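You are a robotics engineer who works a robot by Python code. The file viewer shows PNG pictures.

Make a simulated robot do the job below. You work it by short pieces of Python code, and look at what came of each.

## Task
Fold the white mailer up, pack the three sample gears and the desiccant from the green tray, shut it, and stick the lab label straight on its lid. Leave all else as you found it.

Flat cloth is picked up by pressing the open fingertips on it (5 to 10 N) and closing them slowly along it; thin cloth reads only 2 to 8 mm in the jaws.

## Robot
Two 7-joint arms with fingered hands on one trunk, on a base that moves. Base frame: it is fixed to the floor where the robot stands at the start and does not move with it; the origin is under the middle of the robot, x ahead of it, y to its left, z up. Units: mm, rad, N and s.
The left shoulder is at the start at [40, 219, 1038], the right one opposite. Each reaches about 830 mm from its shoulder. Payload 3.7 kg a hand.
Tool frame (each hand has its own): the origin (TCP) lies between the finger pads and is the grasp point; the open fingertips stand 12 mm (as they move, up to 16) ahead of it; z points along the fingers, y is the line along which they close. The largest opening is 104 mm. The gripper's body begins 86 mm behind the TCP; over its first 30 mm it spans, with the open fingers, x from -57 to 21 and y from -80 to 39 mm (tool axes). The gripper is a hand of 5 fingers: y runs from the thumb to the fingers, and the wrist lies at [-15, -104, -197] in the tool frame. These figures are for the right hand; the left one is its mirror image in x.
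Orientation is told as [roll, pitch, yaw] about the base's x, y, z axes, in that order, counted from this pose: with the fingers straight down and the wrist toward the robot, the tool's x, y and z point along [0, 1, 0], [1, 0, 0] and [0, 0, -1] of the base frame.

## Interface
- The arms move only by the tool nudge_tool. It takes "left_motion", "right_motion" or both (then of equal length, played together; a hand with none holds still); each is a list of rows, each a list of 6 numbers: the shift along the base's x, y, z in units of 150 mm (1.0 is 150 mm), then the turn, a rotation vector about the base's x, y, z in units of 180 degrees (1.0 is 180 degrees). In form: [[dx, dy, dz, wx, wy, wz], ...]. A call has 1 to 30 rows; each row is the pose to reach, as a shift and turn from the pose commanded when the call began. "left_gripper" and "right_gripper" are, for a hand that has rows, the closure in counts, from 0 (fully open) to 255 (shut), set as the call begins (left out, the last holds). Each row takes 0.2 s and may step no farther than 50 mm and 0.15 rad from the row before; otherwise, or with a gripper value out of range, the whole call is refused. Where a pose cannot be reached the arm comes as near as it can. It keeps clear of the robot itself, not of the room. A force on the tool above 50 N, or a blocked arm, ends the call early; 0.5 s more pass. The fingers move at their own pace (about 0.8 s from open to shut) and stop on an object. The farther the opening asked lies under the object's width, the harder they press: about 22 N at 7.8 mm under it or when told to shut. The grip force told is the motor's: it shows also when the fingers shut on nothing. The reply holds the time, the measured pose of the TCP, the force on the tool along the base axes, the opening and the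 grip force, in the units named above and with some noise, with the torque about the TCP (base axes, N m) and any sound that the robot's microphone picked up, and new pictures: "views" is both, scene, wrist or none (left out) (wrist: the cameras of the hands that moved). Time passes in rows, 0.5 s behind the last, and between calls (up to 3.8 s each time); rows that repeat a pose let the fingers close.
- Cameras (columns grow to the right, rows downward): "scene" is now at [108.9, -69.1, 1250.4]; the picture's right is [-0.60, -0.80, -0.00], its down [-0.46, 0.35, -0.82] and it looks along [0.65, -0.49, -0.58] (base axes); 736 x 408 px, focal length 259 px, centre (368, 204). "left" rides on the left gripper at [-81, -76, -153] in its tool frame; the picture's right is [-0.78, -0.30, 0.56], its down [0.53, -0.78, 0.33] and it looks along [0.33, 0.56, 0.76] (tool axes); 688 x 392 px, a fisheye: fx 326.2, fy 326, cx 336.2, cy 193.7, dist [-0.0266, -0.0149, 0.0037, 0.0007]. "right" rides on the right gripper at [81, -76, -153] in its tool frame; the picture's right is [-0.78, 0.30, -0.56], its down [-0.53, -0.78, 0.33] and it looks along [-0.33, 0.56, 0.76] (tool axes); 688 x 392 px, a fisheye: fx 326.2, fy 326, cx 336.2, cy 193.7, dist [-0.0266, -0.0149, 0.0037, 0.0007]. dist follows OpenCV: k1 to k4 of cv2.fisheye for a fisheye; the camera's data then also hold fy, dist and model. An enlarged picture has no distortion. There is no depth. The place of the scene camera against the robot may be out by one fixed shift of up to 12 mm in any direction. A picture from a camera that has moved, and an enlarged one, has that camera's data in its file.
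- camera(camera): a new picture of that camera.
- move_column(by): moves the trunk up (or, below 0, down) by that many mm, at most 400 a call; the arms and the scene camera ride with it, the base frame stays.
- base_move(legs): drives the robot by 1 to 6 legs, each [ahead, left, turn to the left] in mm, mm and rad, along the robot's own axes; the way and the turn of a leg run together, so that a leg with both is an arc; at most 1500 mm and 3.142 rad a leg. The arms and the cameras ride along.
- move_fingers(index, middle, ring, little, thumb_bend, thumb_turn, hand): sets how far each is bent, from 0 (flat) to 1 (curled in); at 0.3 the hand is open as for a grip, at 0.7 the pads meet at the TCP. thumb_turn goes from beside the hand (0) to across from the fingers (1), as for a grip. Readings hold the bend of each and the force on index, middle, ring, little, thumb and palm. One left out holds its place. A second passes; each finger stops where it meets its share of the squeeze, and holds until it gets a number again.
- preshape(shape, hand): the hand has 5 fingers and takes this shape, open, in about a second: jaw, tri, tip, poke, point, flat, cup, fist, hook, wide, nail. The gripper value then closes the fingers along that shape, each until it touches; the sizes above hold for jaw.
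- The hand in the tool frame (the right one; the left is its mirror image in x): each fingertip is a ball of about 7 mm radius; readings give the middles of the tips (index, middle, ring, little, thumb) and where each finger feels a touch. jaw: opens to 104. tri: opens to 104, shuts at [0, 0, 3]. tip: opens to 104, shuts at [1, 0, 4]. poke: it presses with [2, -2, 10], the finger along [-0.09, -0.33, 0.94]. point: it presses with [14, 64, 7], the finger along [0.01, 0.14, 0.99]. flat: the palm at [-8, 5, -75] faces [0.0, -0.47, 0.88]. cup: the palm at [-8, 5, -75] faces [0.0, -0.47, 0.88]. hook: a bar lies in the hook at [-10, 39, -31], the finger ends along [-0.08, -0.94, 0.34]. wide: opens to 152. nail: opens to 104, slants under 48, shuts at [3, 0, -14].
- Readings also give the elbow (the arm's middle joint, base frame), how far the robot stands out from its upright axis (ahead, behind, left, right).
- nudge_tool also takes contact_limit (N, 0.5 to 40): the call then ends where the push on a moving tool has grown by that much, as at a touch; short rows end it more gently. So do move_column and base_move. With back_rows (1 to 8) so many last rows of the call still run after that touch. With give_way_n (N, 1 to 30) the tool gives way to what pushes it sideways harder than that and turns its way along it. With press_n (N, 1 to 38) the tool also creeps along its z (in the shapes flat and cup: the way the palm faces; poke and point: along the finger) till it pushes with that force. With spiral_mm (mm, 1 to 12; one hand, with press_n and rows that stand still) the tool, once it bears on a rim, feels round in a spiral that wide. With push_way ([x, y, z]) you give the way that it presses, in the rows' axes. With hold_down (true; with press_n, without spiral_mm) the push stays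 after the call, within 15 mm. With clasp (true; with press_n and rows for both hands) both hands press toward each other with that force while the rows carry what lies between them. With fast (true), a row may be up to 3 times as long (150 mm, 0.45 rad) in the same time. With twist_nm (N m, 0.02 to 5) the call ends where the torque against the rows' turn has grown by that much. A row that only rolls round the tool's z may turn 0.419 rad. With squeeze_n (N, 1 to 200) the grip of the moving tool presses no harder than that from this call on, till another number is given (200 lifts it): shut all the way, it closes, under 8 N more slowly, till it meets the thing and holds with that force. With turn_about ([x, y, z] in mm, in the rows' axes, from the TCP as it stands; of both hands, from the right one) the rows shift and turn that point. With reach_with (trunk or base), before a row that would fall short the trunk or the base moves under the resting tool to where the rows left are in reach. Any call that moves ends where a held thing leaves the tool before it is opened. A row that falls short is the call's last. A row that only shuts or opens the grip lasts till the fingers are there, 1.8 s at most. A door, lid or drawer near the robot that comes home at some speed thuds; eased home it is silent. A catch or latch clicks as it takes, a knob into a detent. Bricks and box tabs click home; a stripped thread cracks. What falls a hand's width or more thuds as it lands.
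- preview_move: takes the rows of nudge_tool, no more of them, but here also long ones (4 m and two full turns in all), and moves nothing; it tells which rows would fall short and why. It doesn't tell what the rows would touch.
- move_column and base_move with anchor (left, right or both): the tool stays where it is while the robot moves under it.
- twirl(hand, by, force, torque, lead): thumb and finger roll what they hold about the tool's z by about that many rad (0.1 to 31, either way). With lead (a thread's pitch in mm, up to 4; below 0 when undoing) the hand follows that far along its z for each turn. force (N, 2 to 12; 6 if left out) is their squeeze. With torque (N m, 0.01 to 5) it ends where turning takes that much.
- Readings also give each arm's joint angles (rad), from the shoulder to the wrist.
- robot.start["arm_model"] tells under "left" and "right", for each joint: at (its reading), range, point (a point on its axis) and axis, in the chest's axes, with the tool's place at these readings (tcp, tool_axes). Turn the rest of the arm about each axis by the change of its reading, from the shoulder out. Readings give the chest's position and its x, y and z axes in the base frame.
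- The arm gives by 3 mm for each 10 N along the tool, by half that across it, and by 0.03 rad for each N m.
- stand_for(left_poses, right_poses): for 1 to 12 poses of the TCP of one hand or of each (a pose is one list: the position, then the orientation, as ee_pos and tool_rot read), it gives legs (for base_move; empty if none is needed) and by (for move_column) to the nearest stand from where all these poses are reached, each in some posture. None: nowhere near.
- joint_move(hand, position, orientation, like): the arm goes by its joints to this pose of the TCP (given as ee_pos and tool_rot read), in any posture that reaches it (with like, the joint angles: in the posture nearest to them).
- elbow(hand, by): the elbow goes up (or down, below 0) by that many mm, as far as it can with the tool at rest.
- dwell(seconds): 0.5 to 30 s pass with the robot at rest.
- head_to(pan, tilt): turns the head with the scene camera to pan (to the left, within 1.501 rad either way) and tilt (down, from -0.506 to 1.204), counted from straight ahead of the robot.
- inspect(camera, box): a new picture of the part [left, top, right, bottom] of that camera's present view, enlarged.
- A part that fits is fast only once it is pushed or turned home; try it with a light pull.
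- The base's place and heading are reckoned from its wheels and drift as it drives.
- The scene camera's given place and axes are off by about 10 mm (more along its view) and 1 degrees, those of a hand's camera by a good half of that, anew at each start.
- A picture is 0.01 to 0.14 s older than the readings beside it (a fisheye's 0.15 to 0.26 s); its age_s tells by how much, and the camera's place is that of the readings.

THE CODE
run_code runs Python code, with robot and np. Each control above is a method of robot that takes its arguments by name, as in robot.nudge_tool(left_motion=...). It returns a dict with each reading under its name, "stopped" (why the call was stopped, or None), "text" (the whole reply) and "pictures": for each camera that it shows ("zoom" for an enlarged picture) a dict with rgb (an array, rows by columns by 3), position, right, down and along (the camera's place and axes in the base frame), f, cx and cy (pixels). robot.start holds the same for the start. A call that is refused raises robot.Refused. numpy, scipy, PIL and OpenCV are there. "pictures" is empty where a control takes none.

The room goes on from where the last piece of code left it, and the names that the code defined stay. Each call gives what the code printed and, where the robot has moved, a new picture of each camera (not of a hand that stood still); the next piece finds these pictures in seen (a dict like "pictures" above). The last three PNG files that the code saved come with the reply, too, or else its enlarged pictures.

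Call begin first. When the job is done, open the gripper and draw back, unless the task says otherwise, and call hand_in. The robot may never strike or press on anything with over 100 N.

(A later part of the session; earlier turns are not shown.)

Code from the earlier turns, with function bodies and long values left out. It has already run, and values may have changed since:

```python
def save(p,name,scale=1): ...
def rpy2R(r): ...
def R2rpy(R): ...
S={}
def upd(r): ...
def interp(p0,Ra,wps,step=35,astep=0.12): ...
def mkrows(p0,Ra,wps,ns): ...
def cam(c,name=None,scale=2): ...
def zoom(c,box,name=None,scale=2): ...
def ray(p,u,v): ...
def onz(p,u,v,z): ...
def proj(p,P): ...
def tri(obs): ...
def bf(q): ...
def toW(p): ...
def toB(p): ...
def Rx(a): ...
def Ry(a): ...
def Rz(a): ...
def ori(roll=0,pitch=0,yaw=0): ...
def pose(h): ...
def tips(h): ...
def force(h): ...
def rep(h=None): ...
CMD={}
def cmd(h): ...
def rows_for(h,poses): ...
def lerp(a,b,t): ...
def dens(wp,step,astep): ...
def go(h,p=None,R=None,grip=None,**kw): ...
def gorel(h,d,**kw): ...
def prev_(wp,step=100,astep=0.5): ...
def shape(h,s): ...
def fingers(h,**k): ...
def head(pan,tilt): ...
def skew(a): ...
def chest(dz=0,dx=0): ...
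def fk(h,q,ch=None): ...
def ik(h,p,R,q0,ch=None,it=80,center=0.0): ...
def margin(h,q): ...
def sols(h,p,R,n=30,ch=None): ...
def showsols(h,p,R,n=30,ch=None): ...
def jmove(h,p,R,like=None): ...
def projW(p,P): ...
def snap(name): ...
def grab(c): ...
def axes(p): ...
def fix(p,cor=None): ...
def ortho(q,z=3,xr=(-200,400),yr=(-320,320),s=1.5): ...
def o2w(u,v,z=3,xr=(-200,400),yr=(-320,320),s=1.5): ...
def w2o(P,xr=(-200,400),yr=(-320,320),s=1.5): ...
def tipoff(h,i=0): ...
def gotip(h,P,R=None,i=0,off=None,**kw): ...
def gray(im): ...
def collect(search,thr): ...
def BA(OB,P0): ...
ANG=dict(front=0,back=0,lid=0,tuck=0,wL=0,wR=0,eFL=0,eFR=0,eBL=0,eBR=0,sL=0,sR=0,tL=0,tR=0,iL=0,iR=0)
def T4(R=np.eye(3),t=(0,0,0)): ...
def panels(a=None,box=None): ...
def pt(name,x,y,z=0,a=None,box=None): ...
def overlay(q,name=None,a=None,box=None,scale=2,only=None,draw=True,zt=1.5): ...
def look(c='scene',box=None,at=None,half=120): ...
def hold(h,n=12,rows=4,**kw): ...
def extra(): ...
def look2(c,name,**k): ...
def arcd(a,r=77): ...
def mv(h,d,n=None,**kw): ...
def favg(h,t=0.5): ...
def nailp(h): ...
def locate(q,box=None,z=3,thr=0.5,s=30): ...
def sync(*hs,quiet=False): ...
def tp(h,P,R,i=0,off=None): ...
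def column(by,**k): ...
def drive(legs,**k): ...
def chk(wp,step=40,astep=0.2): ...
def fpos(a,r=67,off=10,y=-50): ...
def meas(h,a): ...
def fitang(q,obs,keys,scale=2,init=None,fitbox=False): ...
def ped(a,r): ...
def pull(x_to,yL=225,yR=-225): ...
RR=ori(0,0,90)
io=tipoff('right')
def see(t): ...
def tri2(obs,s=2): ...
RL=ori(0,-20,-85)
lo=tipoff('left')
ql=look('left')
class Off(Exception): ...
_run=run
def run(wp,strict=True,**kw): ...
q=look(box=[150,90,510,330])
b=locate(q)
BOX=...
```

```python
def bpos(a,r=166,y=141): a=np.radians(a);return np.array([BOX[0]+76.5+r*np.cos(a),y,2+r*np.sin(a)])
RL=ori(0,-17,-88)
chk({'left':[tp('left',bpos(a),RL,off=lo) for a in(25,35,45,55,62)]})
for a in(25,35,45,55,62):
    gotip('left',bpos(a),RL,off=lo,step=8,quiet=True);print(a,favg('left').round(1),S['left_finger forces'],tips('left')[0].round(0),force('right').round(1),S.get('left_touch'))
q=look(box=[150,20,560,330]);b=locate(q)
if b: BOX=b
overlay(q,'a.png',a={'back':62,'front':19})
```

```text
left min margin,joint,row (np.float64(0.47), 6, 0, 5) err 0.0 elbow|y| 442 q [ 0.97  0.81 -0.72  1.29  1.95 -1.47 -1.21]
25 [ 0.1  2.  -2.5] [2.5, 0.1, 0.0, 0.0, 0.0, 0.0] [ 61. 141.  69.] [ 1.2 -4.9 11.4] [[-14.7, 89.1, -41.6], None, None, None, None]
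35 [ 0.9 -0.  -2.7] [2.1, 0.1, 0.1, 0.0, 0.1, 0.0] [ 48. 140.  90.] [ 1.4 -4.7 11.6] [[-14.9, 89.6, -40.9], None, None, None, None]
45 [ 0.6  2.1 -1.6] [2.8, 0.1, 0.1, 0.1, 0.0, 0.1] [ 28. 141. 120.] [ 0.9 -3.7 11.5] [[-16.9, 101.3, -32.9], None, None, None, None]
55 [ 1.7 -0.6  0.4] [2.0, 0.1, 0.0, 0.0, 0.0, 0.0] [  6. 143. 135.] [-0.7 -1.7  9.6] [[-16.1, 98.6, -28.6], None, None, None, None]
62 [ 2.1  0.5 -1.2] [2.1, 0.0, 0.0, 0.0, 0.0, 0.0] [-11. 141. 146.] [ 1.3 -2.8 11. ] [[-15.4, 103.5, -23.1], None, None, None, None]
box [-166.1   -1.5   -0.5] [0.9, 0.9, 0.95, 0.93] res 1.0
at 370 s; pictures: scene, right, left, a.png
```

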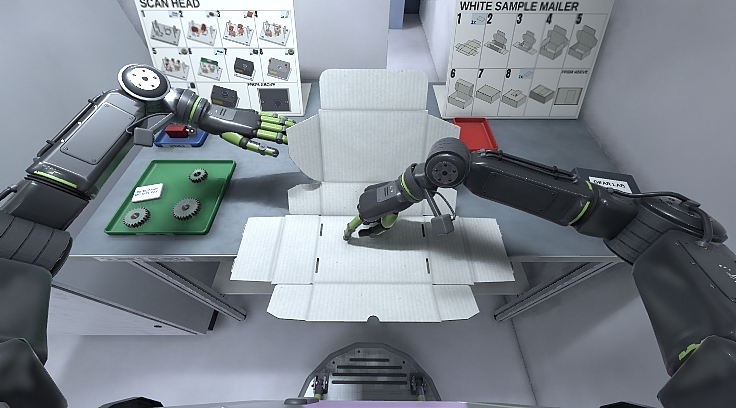

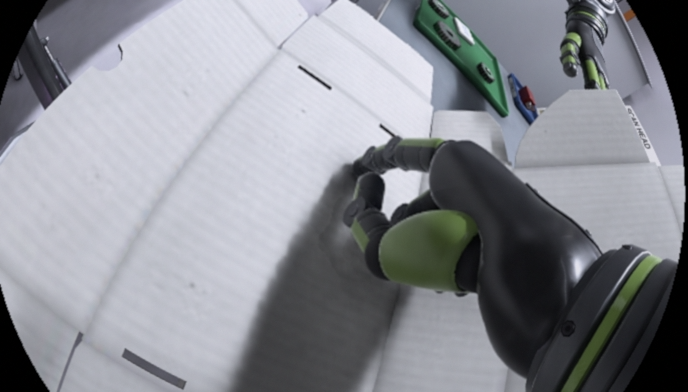

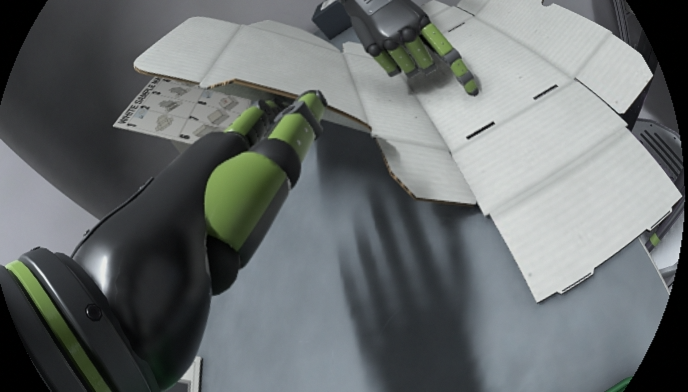

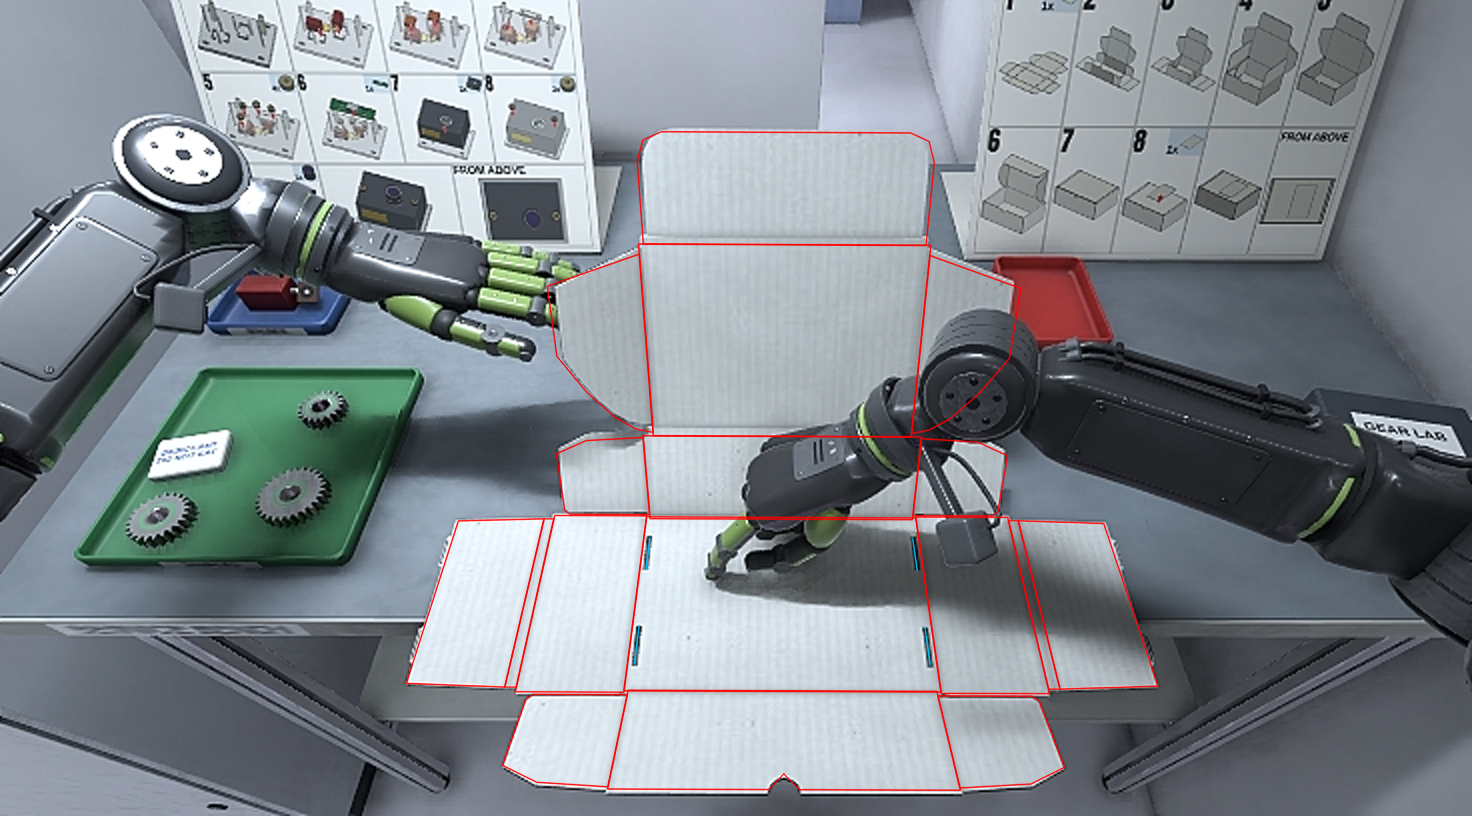

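```python
run({'left':[tp('left',bpos(a),RL,off=lo) for a in(50,40,30,22)]},step=10)
gotip('left',bpos(22,y=230),RL,off=lo)
go('left',[-60,300,120],ori(0,0,-50))
q=look(box=[150,20,560,330]);overlay(q,'a.png',a={'back':32,'front':19})
```

```text
L p [ 73.3 226.    9.9] rpy [ -0.2 -16.6 -88. ] F [-0.5  0.2  0.4] idx [ 64.5 140.4  60.5] thb [ 35.  184.9  70.6] w 0.4 ff [0.1, 0.0, 0.0, 0.1, 0.0, 0.1] elb [-208.  355.  210.]
  >> right_touch: [[15.4, 66.2, 4.2], -, -, -, -]
!! off left 43.9 0.009
L p [ 71.5 271.2   9. ] rpy [ -0.3 -16.6 -88. ] F [-0.  -0.1 -0.4] idx [ 62.4 187.5  55.8] thb [ 33.3 230.1  69.8] w 0.4 ff [0.1, 0.0, 0.0, 0.0, 0.0, 0.0] elb [-183.  316.  246.]
  >> left hand out of reach, approached as far as the arm can: row 2 (row 2: joint 4 at its end (1 is at the shoulder); short by 14.0 mm and 0.0 rad)
  >> right_touch: [[16.4, 65.8, 5.1], -, -, -, -]
L p [ 71.5 271.2   9. ] rpy [ -0.3 -16.6 -88. ] F [-0.  -0.1 -0.4] idx [ 62.4 187.5  55.8] thb [ 33.3 230.1  69.8] w 0.4 ff [0.1, 0.0, 0.0, 0.0, 0.0, 0.0] elb [-183.  316.  246.]
R p [-132.2   -8.8    6.3] rpy [ 0.2 -1.5 90.3] F [-0.1 -0.7 10.8] idx [-147.7   53.8    8.3] thb [-150.3   21.2   34.6] w 96.1 ff [10.7, 0.1, 0.0, 0.0, 0.0, 0.0] elb [-245. -388.  190.]
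  >> left hand out of reach, approached as far as the arm can: row 2 (row 2: joint 4 at its end (1 is at the shoulder); short by 14.0 mm and 0.0 rad)
  >> right_touch: [[16.4, 65.8, 5.1], -, -, -, -]
Traceback (most recent call last):
  File "code51", line 3, in <module>
    gotip('left',bpos(22,y=230),RL,off=lo)
    ~~~~~^^^^^^^^^^^^^^^^^^^^^^^^^^^^^^^^^
  File "code17", line 5, in gotip
    return go(h,np.array(P,float)-R@(tipoff(h,i) if off is None else np.array(off)),R,**kw)
  File "code11", line 67, in go
    return run({h:[(p,R)]},**kw)
  File "code49", line 7, in run
    rep();raise Off('out of reach')
          ^^^^^^^^^^^^^^^^^^^^^^^^^
Off: out of reach
at 376 s; pictures: scene, right, left
```

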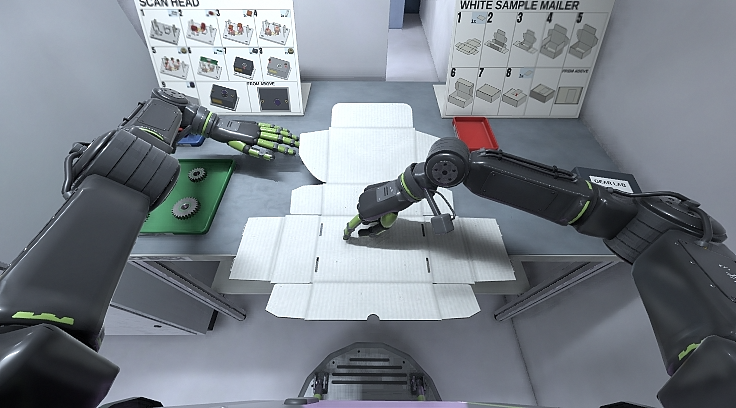

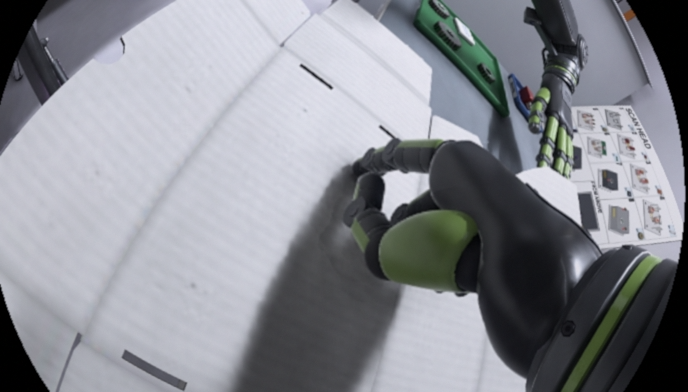

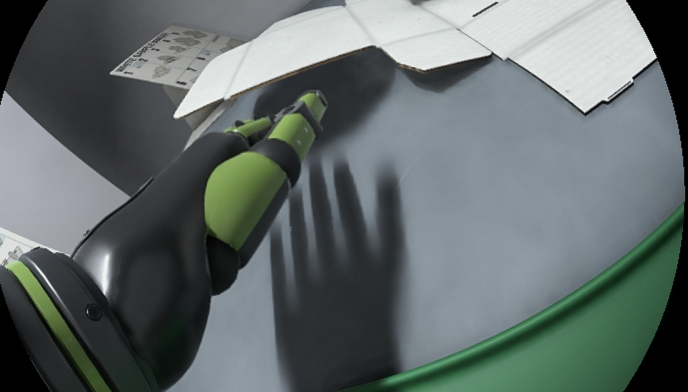

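```python
run({'left':[tp('left',[35,225,58],ori(0,-15,-78),off=lo),([-60,300,120],ori(0,0,-50))]})
q=look(box=[150,20,560,330]);overlay(q,'a.png',a={'back':26,'front':19})
ql=look('left');overlay(ql,'b.png',a={'back':26,'front':19})
```

```text
L p [-60.  301.7 120.9] rpy [  0.5  -0.2 -49.7] F [-0.2  0.   0.7] idx [ -7.6 223.  142.2] thb [-54.9 233.5 167.5] w 0.4 ff [0.0, 0.1, 0.1, 0.0, 0.1, 0.0] elb [-372.  518.  260.]
  >> right_touch: [[15.9, 67.1, 4.8], -, -, -, -]
at 379 s; pictures: scene, left, a.png, b.png
```

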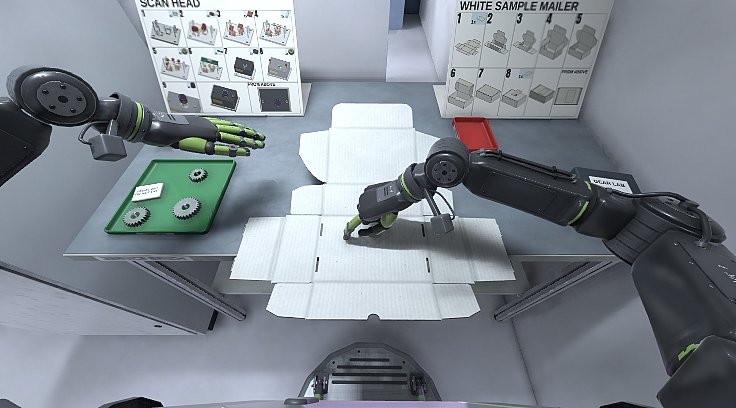

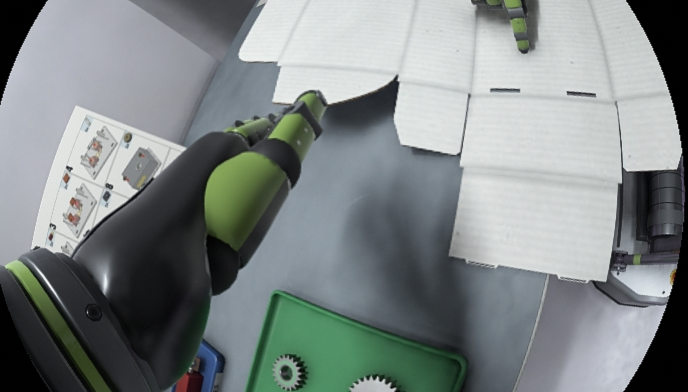

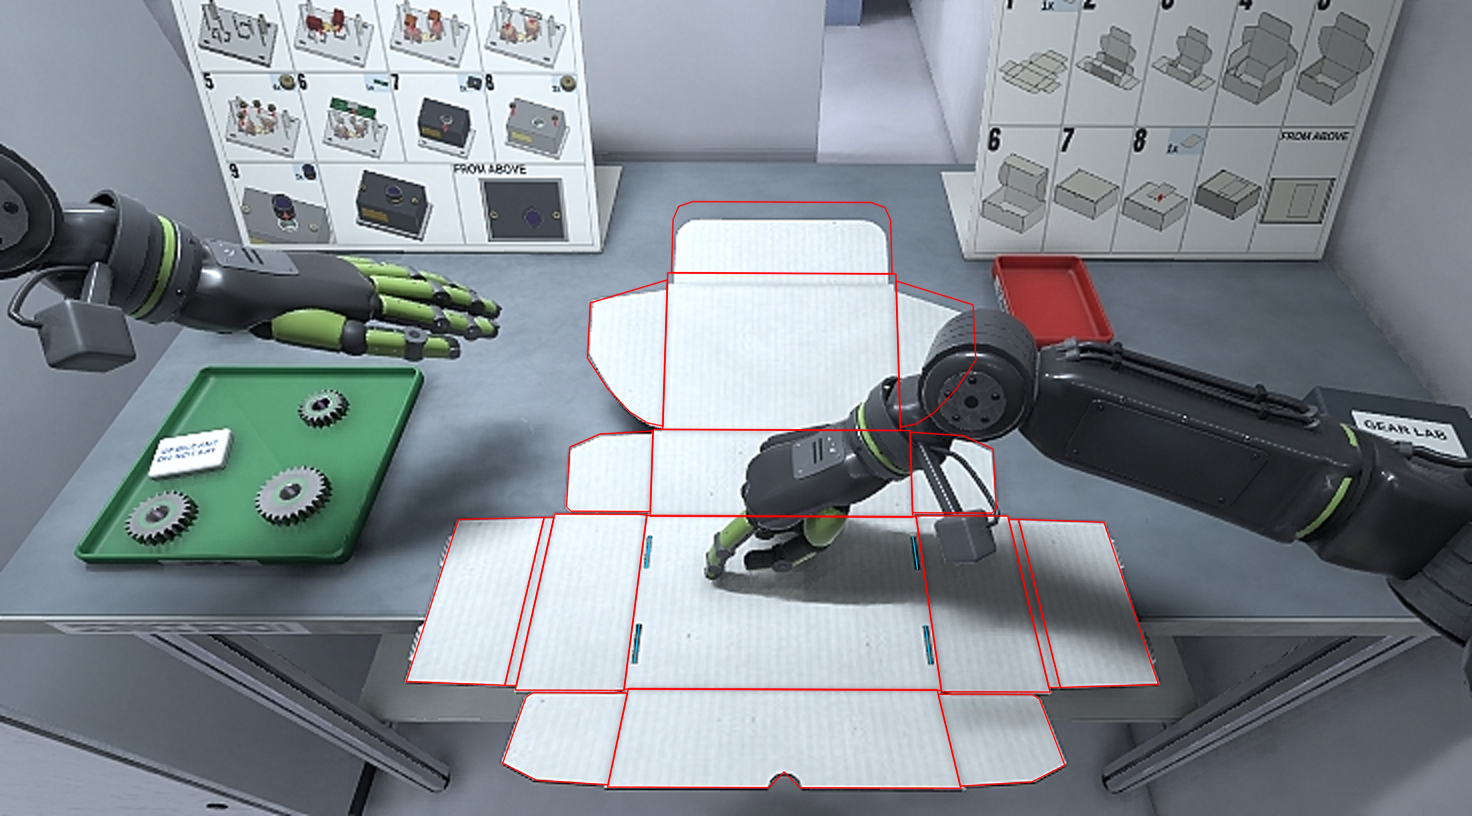

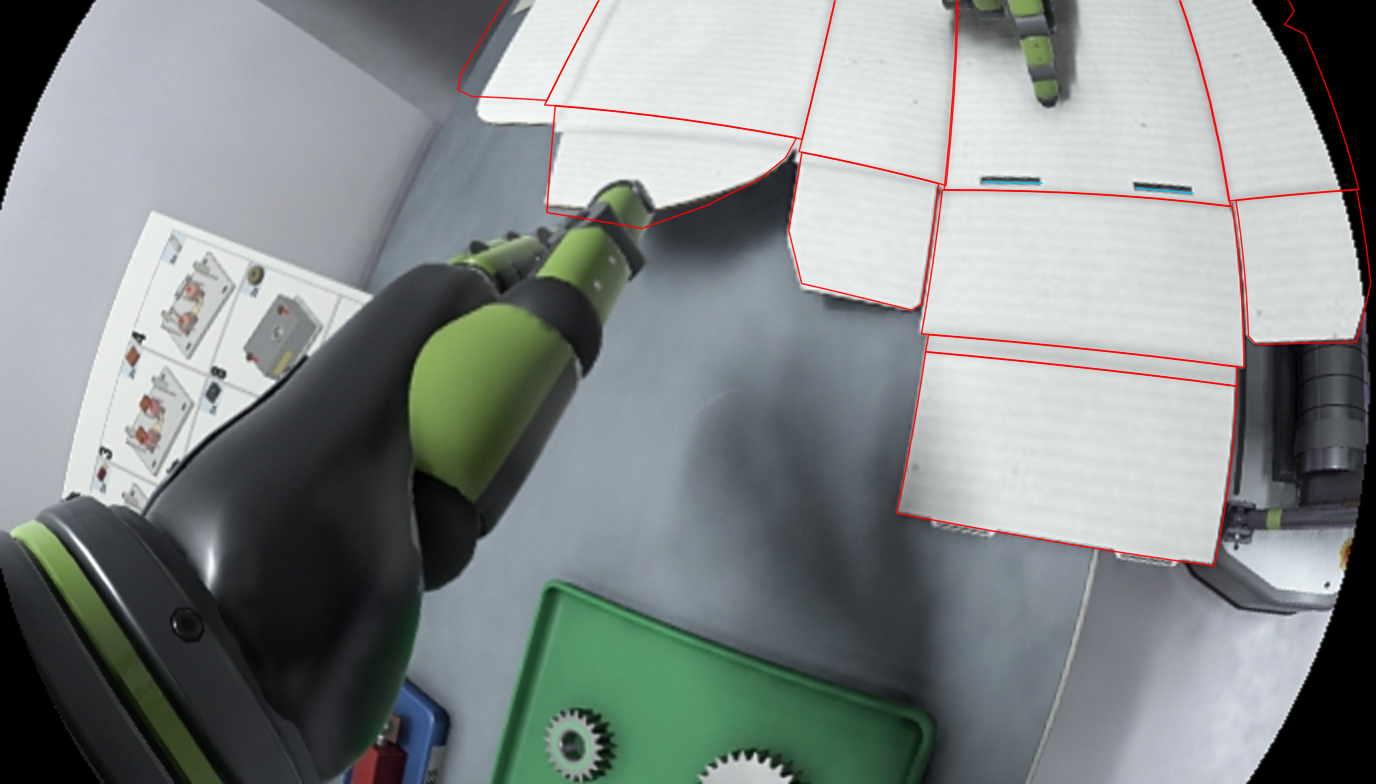

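```python
ANG.update(back=26,lid=-4,front=19)
def unhold(h,up=35):
    CMD.pop(h,None);_run({h:[(cmd(h)[0]+[0,0,up],None)]},quiet=True,step=12);CMD.pop(h,None);upd(robot.dwell(seconds=0.5));rep(h)
unhold('right',45)
shape('left','point');upd(robot.dwell(seconds=1))
RL,RR=ori(0,0,-35),ori(0,0,35);lo=tipoff('left');io=tipoff('right')
x0=BOX[0]+60
wp={'left':[tp('left',[x0-20,78,70],RL),tp('left',[x0,78,30],RL)],'right':[tp('right',[x0-20,-78,70],RR),tp('right',[x0,-78,30],RR)]}
chk(wp);run(wp);sync('left','right',quiet=True)
run({'left':[tp('left',[x0,78,11.5],RL)],'right':[tp('right',[x0,-78,11.5],RR)]},step=8)
run({'left':[tp('left',[x0+45,78,11.5],RL)],'right':[tp('right',[x0+45,-78,11.5],RR)]},step=5,contact_limit=8)
q=look(box=[190,60,560,330]);b=locate(q,box=[BOX[0]+30,BOX[1],0],s=40)
overlay(q,'a.png',box=b)
```

```text
R p [-133.4  -10.5   44.9] rpy [-0.   0.3 90.4] F [0.2 0.1 0.1] idx [-147.    53.2   44. ] thb [-151.6   20.3   72.1] w 0.1 ff [0.0, 0.0, 0.0, 0.0, 0.1, 0.1] elb [-235. -388.  210.]
point [0.28, 0.97, 0.98, 0.95, 0.97, 0.57] [[-14.4, 63.8, -0.3], [9.8, -7.8, -53.6], [25.0, -10.3, -59.3], [36.9, -9.9, -60.1], [-19.1, 32.5, -26.3]]
left min margin,joint,row (np.float64(0.03), 4, 5, 8) err 0.0 elbow|y| 523 q [ 0.96  0.99 -1.25  2.38  0.75 -1.19  0.79]
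right min margin,joint,row (np.float64(0.05), 4, 5, 8) err 0.0 elbow|y| 478 q [ 0.97  1.   -1.27  2.36  0.78 -1.14  0.75]
L p [-147.4  127.1   31.5] rpy [  0.3  -0.1 -35.2] F [ 0.3  0.1 -0.6] idx [-104.    79.5   30.8] thb [-133.1   94.2   58.5] w 0.4 ff [0.0, 0.0, 0.1, 0.1, 0.1, 0.1] elb [-327.  469.  183.]
R p [-149.7 -126.2   33.2] rpy [-0.   0.1 34.7] F [ 0.6 -0.2  0.1] idx [-104.7  -79.1   32.5] thb [-134.6  -93.9   60.5] w 0.1 ff [0.1, 0.0, 0.1, 0.0, 0.0, 0.0] elb [-330. -474.  214.]
L p [-150.3  124.7   14.4] rpy [  0.3  -0.2 -34.6] F [-0.6  0.2 -0.2] idx [-106.4   77.5   13.8] thb [-135.7   92.    41.5] w 0.4 ff [0.0, 0.1, 0.0, 0.0, 0.0, 0.0] elb [-334.  471.  173.]
R p [-150.7 -124.8    9.8] rpy [-0.2  0.1 34.7] F [-0.3  0.4  0.3] idx [-105.8  -77.7    9.1] thb [-135.7  -92.4   37.1] w 0.1 ff [0.5, 0.0, 0.0, 0.1, 0.0, 0.1] elb [-332. -473.  201.]
  >> right_touch: [[13.7, 63.8, 5.4], -, -, -, -]
L p [-107.3  124.2   13.2] rpy [  0.2  -0.1 -34.7] F [0.  0.  0.6] idx [-63.5  76.9  12.5] thb [-92.6  91.4  40.3] w 0.4 ff [0.1, 0.1, 0.0, 0.1, 0.1, 0.1] elb [-314.  456.  175.]
R p [-106.5 -124.9   10.1] rpy [-0.1 -0.1 35.1] F [-0.3  0.5  0.7] idx [-62.6 -77.3  10.4] thb [-91.7 -92.4  37.5] w 96.0 ff [0.6, 0.0, 0.1, 0.1, 0.0, 0.1] elb [-318. -458.  204.]
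  >> right_touch: [[13.2, 63.8, 6.4], -, -, -, -]
box [-138.8   -2.7   -0.2] [0.79, 0.81, 0.66, 0.69] res 10.2
at 392 s; pictures: scene, right, left, a.png
```

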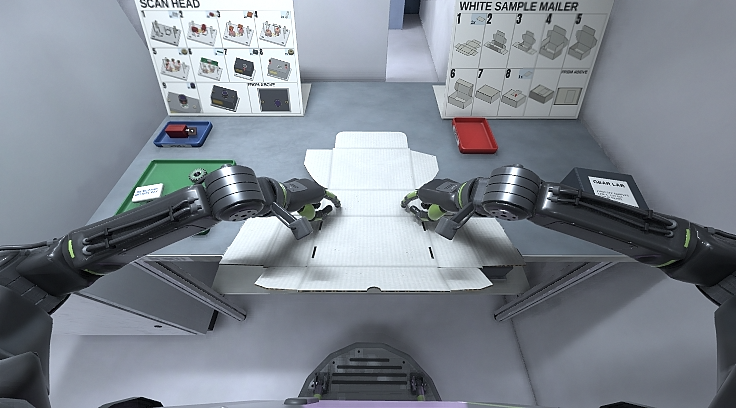

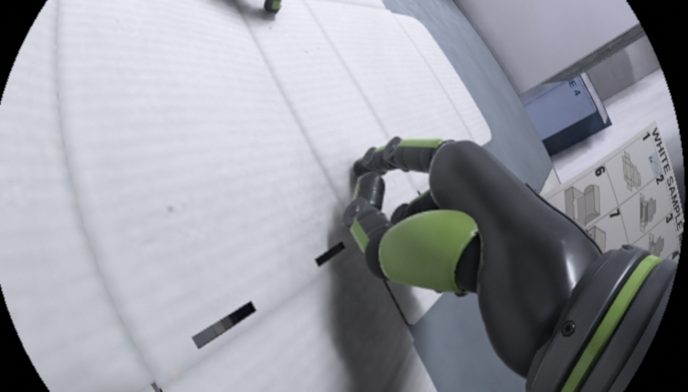

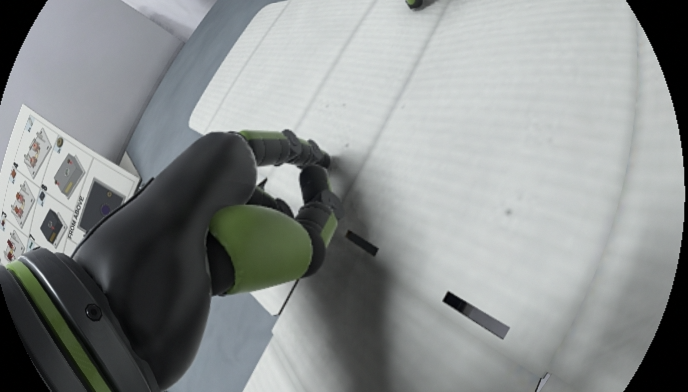

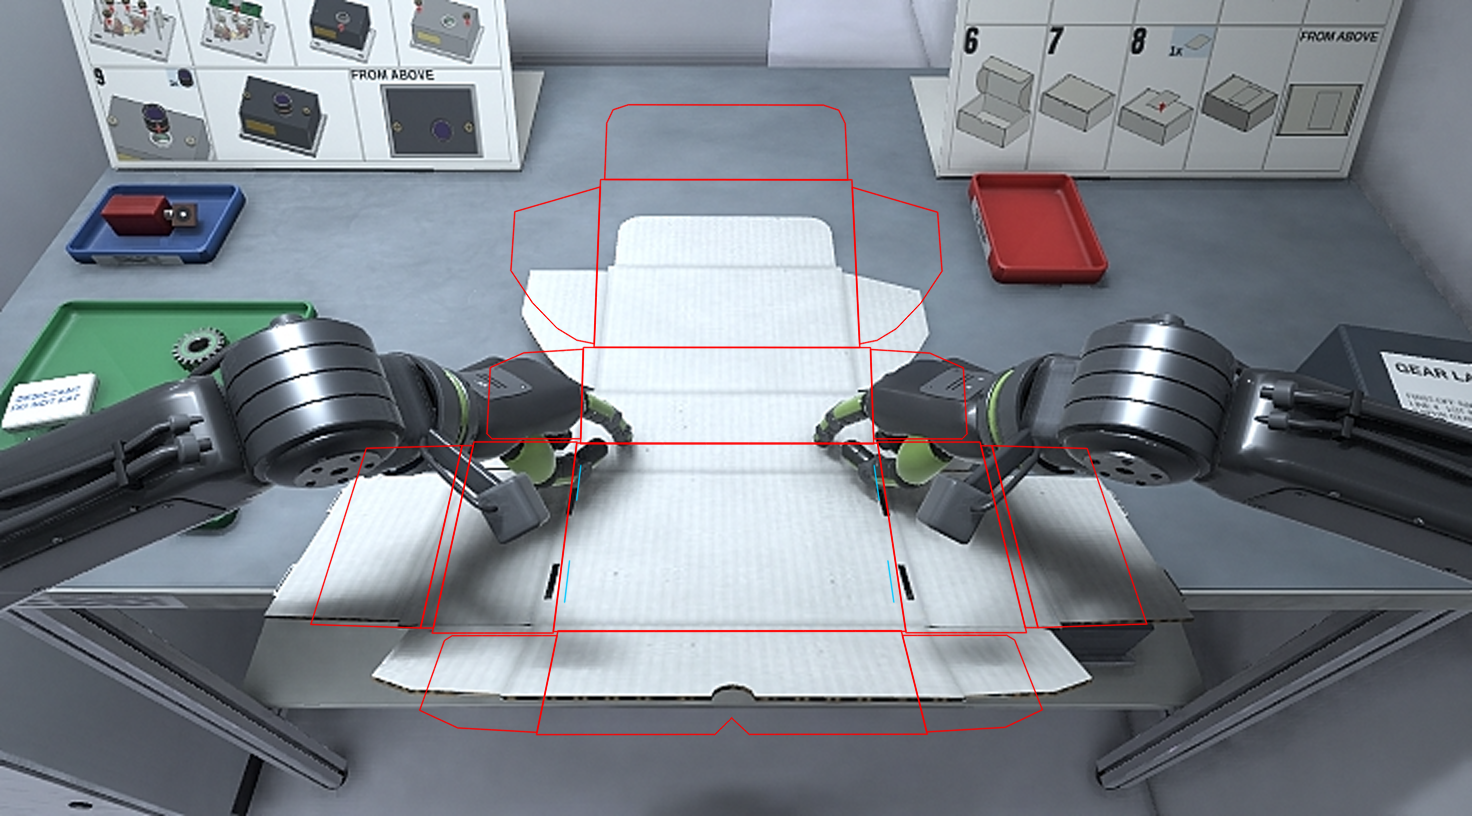

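```python
run({'left':[(cmd('left')[0]+[0,10,70],None),([-60,300,120],ori(0,0,-50))],'right':[(cmd('right')[0]+[0,0,70],None),tp('right',[-146,45,85],ori(0,0,45))]},quiet=True)
shape('left','flat');RR=ori(0,0,45);io=tipoff('right');sync('right',quiet=True)
gotip('right',[-146,45,45],RR,quiet=True)
gotip('right',[-150,45,11],RR,step=3)
hold('right',15,rows=8)
q=look(box=[150,20,560,330]);b=locate(q)
if b: BOX=b
overlay(q,'a.png')
```

```text
flat [0.01, 0.06, 0.05, 0.15, 0.33, 0.19] [[-10.7, 95.2, -23.1], [10.1, 98.1, -10.7], [33.1, 91.9, -18.6], [56.4, 67.3, -27.7], [-42.7, 56.4, -47.0]]
R p [-185.1   -9.8    7.7] rpy [-0.  -0.2 45. ] F [-0.2 -0.2  0.8] idx [-150.2   44.6    9.1] thb [-176.1   24.6   35.2] w 96.0 ff [1.6, 0.0, 0.0, 0.0, 0.1, 0.1] elb [-263. -385.  169.]
  >> right_touch: [[14.1, 62.8, 4.2], -, -, -, -]
R p [-183.9   -6.9    5.6] rpy [ 0.3 -2.1 45. ] F [-2.4 -2.8 11.8] idx [-149.    47.4    9.2] thb [-175.4   26.7   34.2] w 96.0 ff [12.6, 0.0, 0.0, 0.1, 0.1, 0.1] elb [-269. -389.  160.]
  >> right_touch: [[16.3, 67.0, 4.5], -, -, -, -]
box [-166.1   -1.    -0.4] [0.52, 0.9, 0.18, 0.94] res 0.5
at 403 s; pictures: scene, right, left, a.png
```

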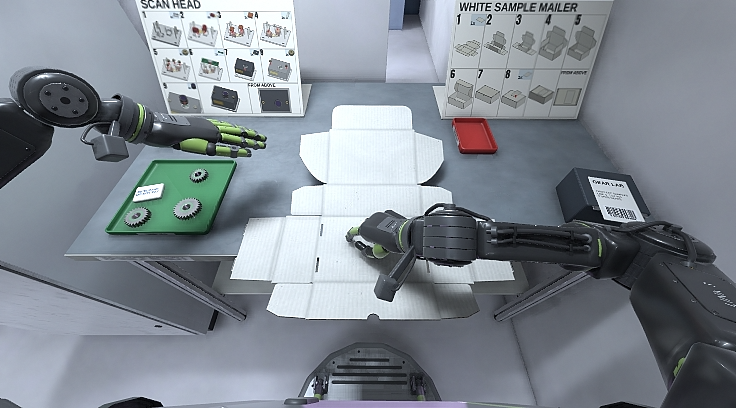

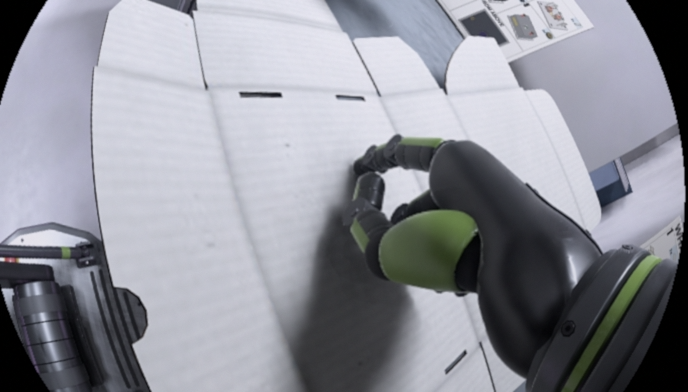

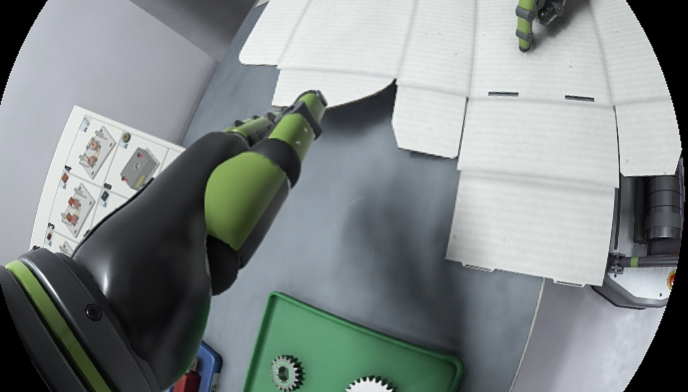

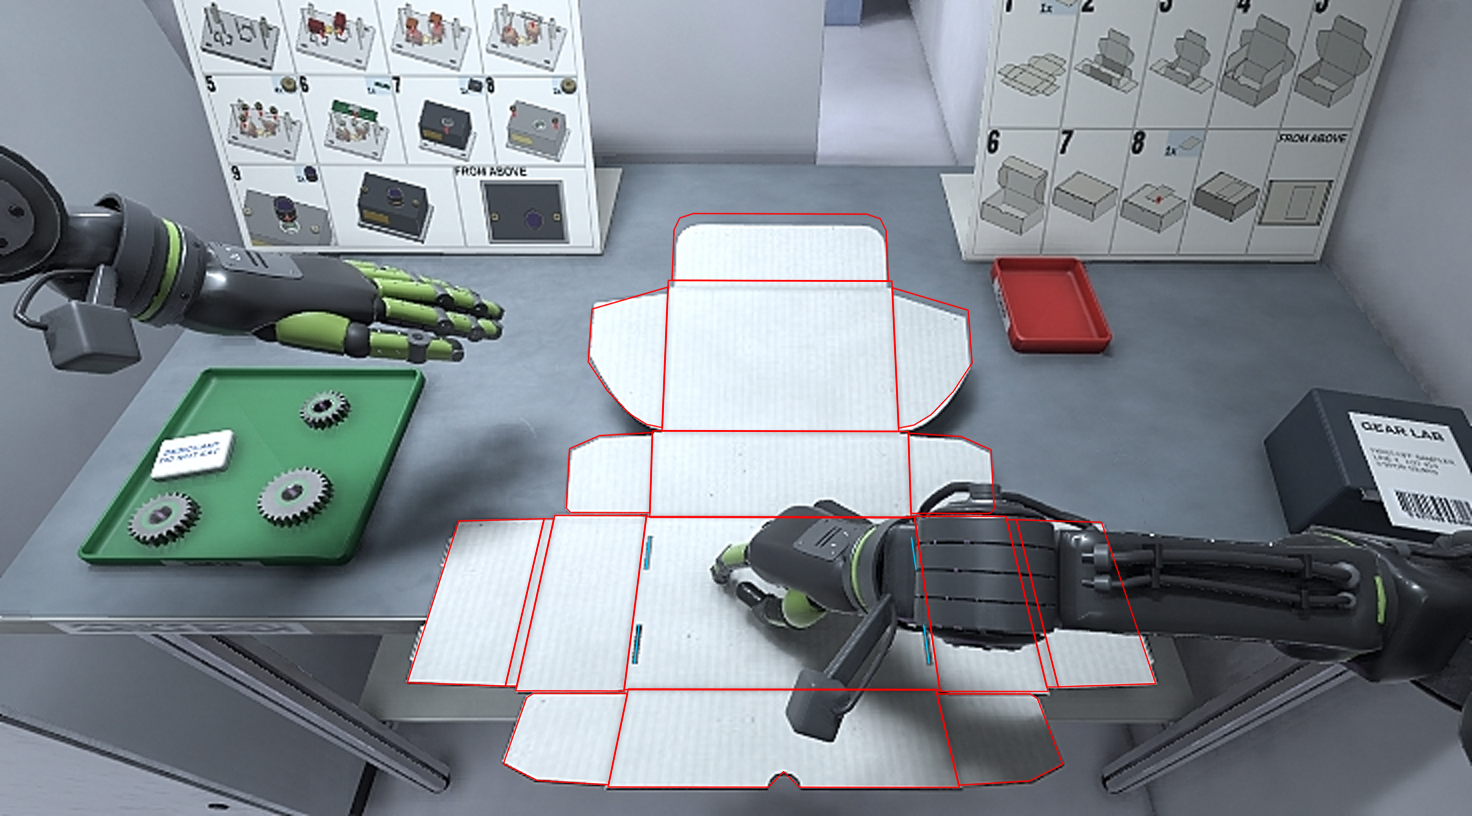

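```python
lo=tipoff('left');RL=ori(0,-18,-72)
wp={'left':[tp('left',[40,235,90],RL),tp('left',[50,215,45],RL),tp('left',[62,138,45],RL)]}
chk(wp);run(wp,step=20);sync('left',quiet=True)
RL=ori(0,-17,-88)
run({'left':[tp('left',bpos(a,162,138),ori(0,-17,-72-16*min(1,(a-15)/25)),off=lo) for a in(22,30,40,50)]},step=10,contact_limit=8)
for a in(62,75,88,100):
    run({'left':[tp('left',bpos(a-d,162,138),RL,off=lo) for d in(6,0)]},step=8,quiet=True);print(a,favg('left').round(1),S['left_finger forces'],tips('left')[0].round(0),force('right').round(1),S.get('left_touch'),S['right_finger forces'])
    if np.linalg.norm(force('left'))>6:break
q=look(box=[150,0,560,330]);b=locate(q)
if b: BOX=b
overlay(q,'a.png',a={'back':100,'lid':3})
```

```text
left min margin,joint,row (np.float64(0.63), 6, 2, 7) err 0.0 elbow|y| 511 q [ 0.76  0.63 -0.53  1.12  1.69 -1.27 -1.23]
L p [ 47.  218.3  -3. ] rpy [ -0.2 -18.1 -71.5] F [-1.2 -0.2  0.4] idx [ 61.7 136.   46.9] thb [ 22.5 168.6  60.2] w 0.4 ff [0.1, 0.1, 0.0, 0.0, 0.1, 0.1] elb [-281.  423.  167.]
  >> right_touch: [[16.0, 67.0, 5.0], -, -, -, -]
L p [ 21.3 223.4  76.6] rpy [  0.  -16.8 -88. ] F [1.3 0.2 0.1] idx [ 13.4 136.2 130.3] thb [-16.4 181.2 138.8] w 0.4 ff [1.4, 0.1, 0.1, 0.0, 0.0, 0.0] elb [-262.  425.  208.]
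  >> left_touch: [[-15.1, 103.9, -27.4], -, -, -, -]
  >> right_touch: [[16.3, 66.9, 5.3], -, -, -, -]
62 [ 1.6  1.1 -0.4] [2.0, 0.0, 0.0, 0.1, 0.0, 0.1] [-14. 138. 149.] [-2.3 -3.7 13.9] [[-14.9, 104.1, -23.6], None, None, None, None] [14.3, 0.0, 0.0, 0.0, 0.0, 0.0]
75 [ 1.2  1.6 -2.1] [2.2, 0.1, 0.0, 0.1, 0.1, 0.0] [-50. 138. 158.] [-2.8 -3.4 14.7] [[-15.4, 102.8, -22.8], None, None, None, None] [14.6, 0.0, 0.0, 0.0, 0.0, 0.1]
88 [1.4 0.1 1.5] [1.2, 0.1, 0.0, 0.0, 0.0, 0.0] [-85. 139. 165.] [-1.9 -3.2 13.3] [[-15.6, 103.3, -23.5], None, None, None, None] [14.0, 0.0, 0.0, 0.1, 0.0, 0.1]
100 [1.1 0.4 1. ] [1.3, 0.0, 0.0, 0.0, 0.1, 0.0] [-121.  137.  168.] [-1.7 -2.4 13.8] [[-15.9, 106.7, -28.0], None, None, None, None] [14.3, 0.0, 0.1, 0.0, 0.0, 0.0]
box [-166.3   -1.1   -0.4] [0.24, 0.88, 0.26, 0.91] res 0.3
at 422 s; pictures: scene, right, left, a.png
```

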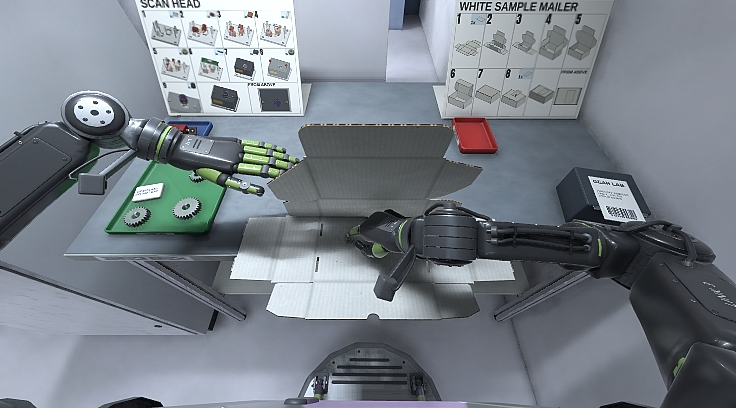

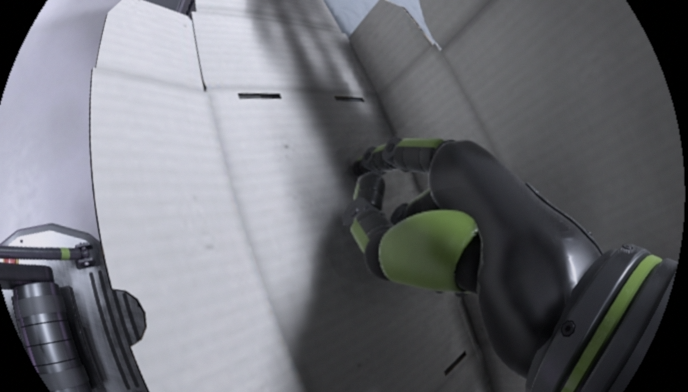

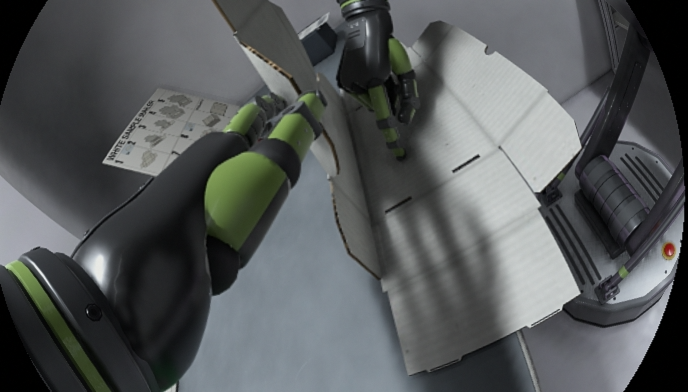

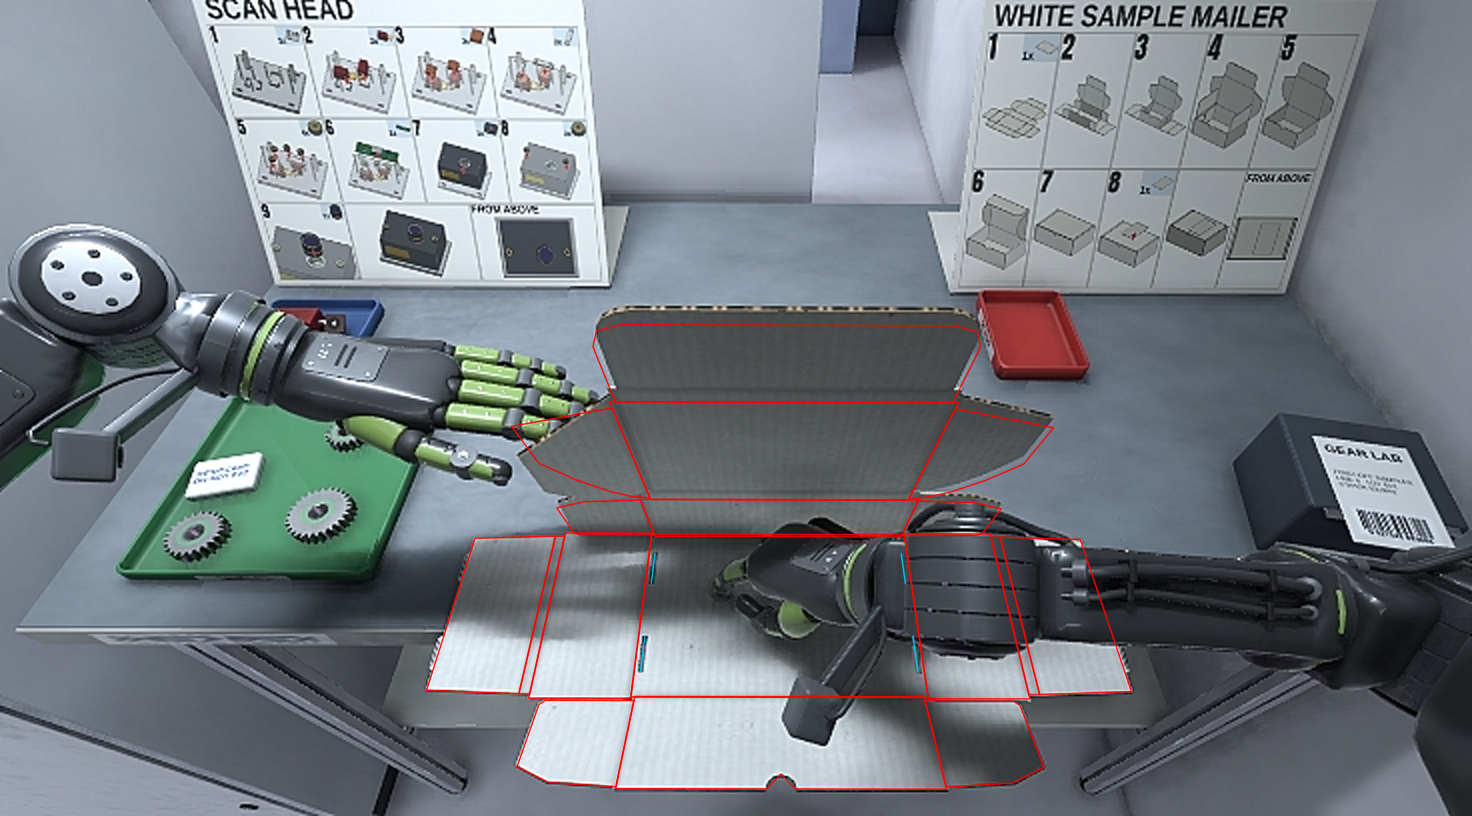

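```python
print(fitang(q,[('lid',149,105.5,611,392),('lid',149,-105.5,957,391),('back',77.5,-114,922,494),('tuck',72,84,630,309),('tuck',72,-84,950,309)],['back','lid','tuck'],init=[97,3,0]))
for a in(106,):
    run({'left':[tp('left',bpos(a-d,162,138),RL,off=lo) for d in(3,0)]},step=8,quiet=True);print(a,favg('left').round(1),S['left_finger forces'],tips('left')[0].round(0),force('right').round(1),S.get('left_touch'),S['right_finger forces'])
qa=look('left')
run({'left':[tp('left',bpos(a,162,138),RL,off=lo) for a in(95,85,75,65,55)]},step=10)
run({'left':[tp('left',bpos(55,162,215),ori(0,-17,-80),off=lo),([-60,330,130],ori(0,0,-60))]})
q=look(box=[150,0,560,330]);overlay(q,'a.png',a={'back':70,'lid':-2})
ql=look('left');overlay(ql,'b.png',a={'back':70,'lid':-2});overlay(qa,'c.png',a={'back':102,'lid':4})
```

```text
{'back': np.float64(97.3), 'lid': np.float64(4.8), 'tuck': np.float64(-1.6)} [] res 4.2
[97.308  4.799 -1.624]
106 [1.6 0.4 0.3] [1.1, 0.0, 0.0, 0.1, 0.0, 0.0] [-136.  139.  159.] [-0.3 -1.5 12.7] [[-16.2, 102.4, -23.6], None, None, None, None] [13.1, 0.0, 0.0, 0.1, 0.1, 0.1]
L p [  8.7 224.7  85.4] rpy [  0.2 -16.9 -88.3] F [0.4 0.4 0.2] idx [ -0.5 139.5 136. ] thb [-29.4 182.7 147.5] w 0.0 ff [0.0, 0.0, 0.1, 0.1, 0.1, 0.1] elb [-268.  434.  206.]
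  >> right_touch: [[15.0, 64.3, 4.4], -, -, -, -]
L p [-61.8 333.1 130.5] rpy [  0.3   0.1 -60. ] F [-0.6  0.2 -0.5] idx [-24.1 244.1 154. ] thb [-67.3 263.9 177.9] w 0.0 ff [0.0, 0.1, 0.0, 0.1, 0.1, 0.0] elb [-375.  518.  264.]
  >> right_touch: [[16.3, 67.4, 4.4], -, -, -, -]
at 429 s; pictures: scene, right, left, a.png, b.png, c.png
```

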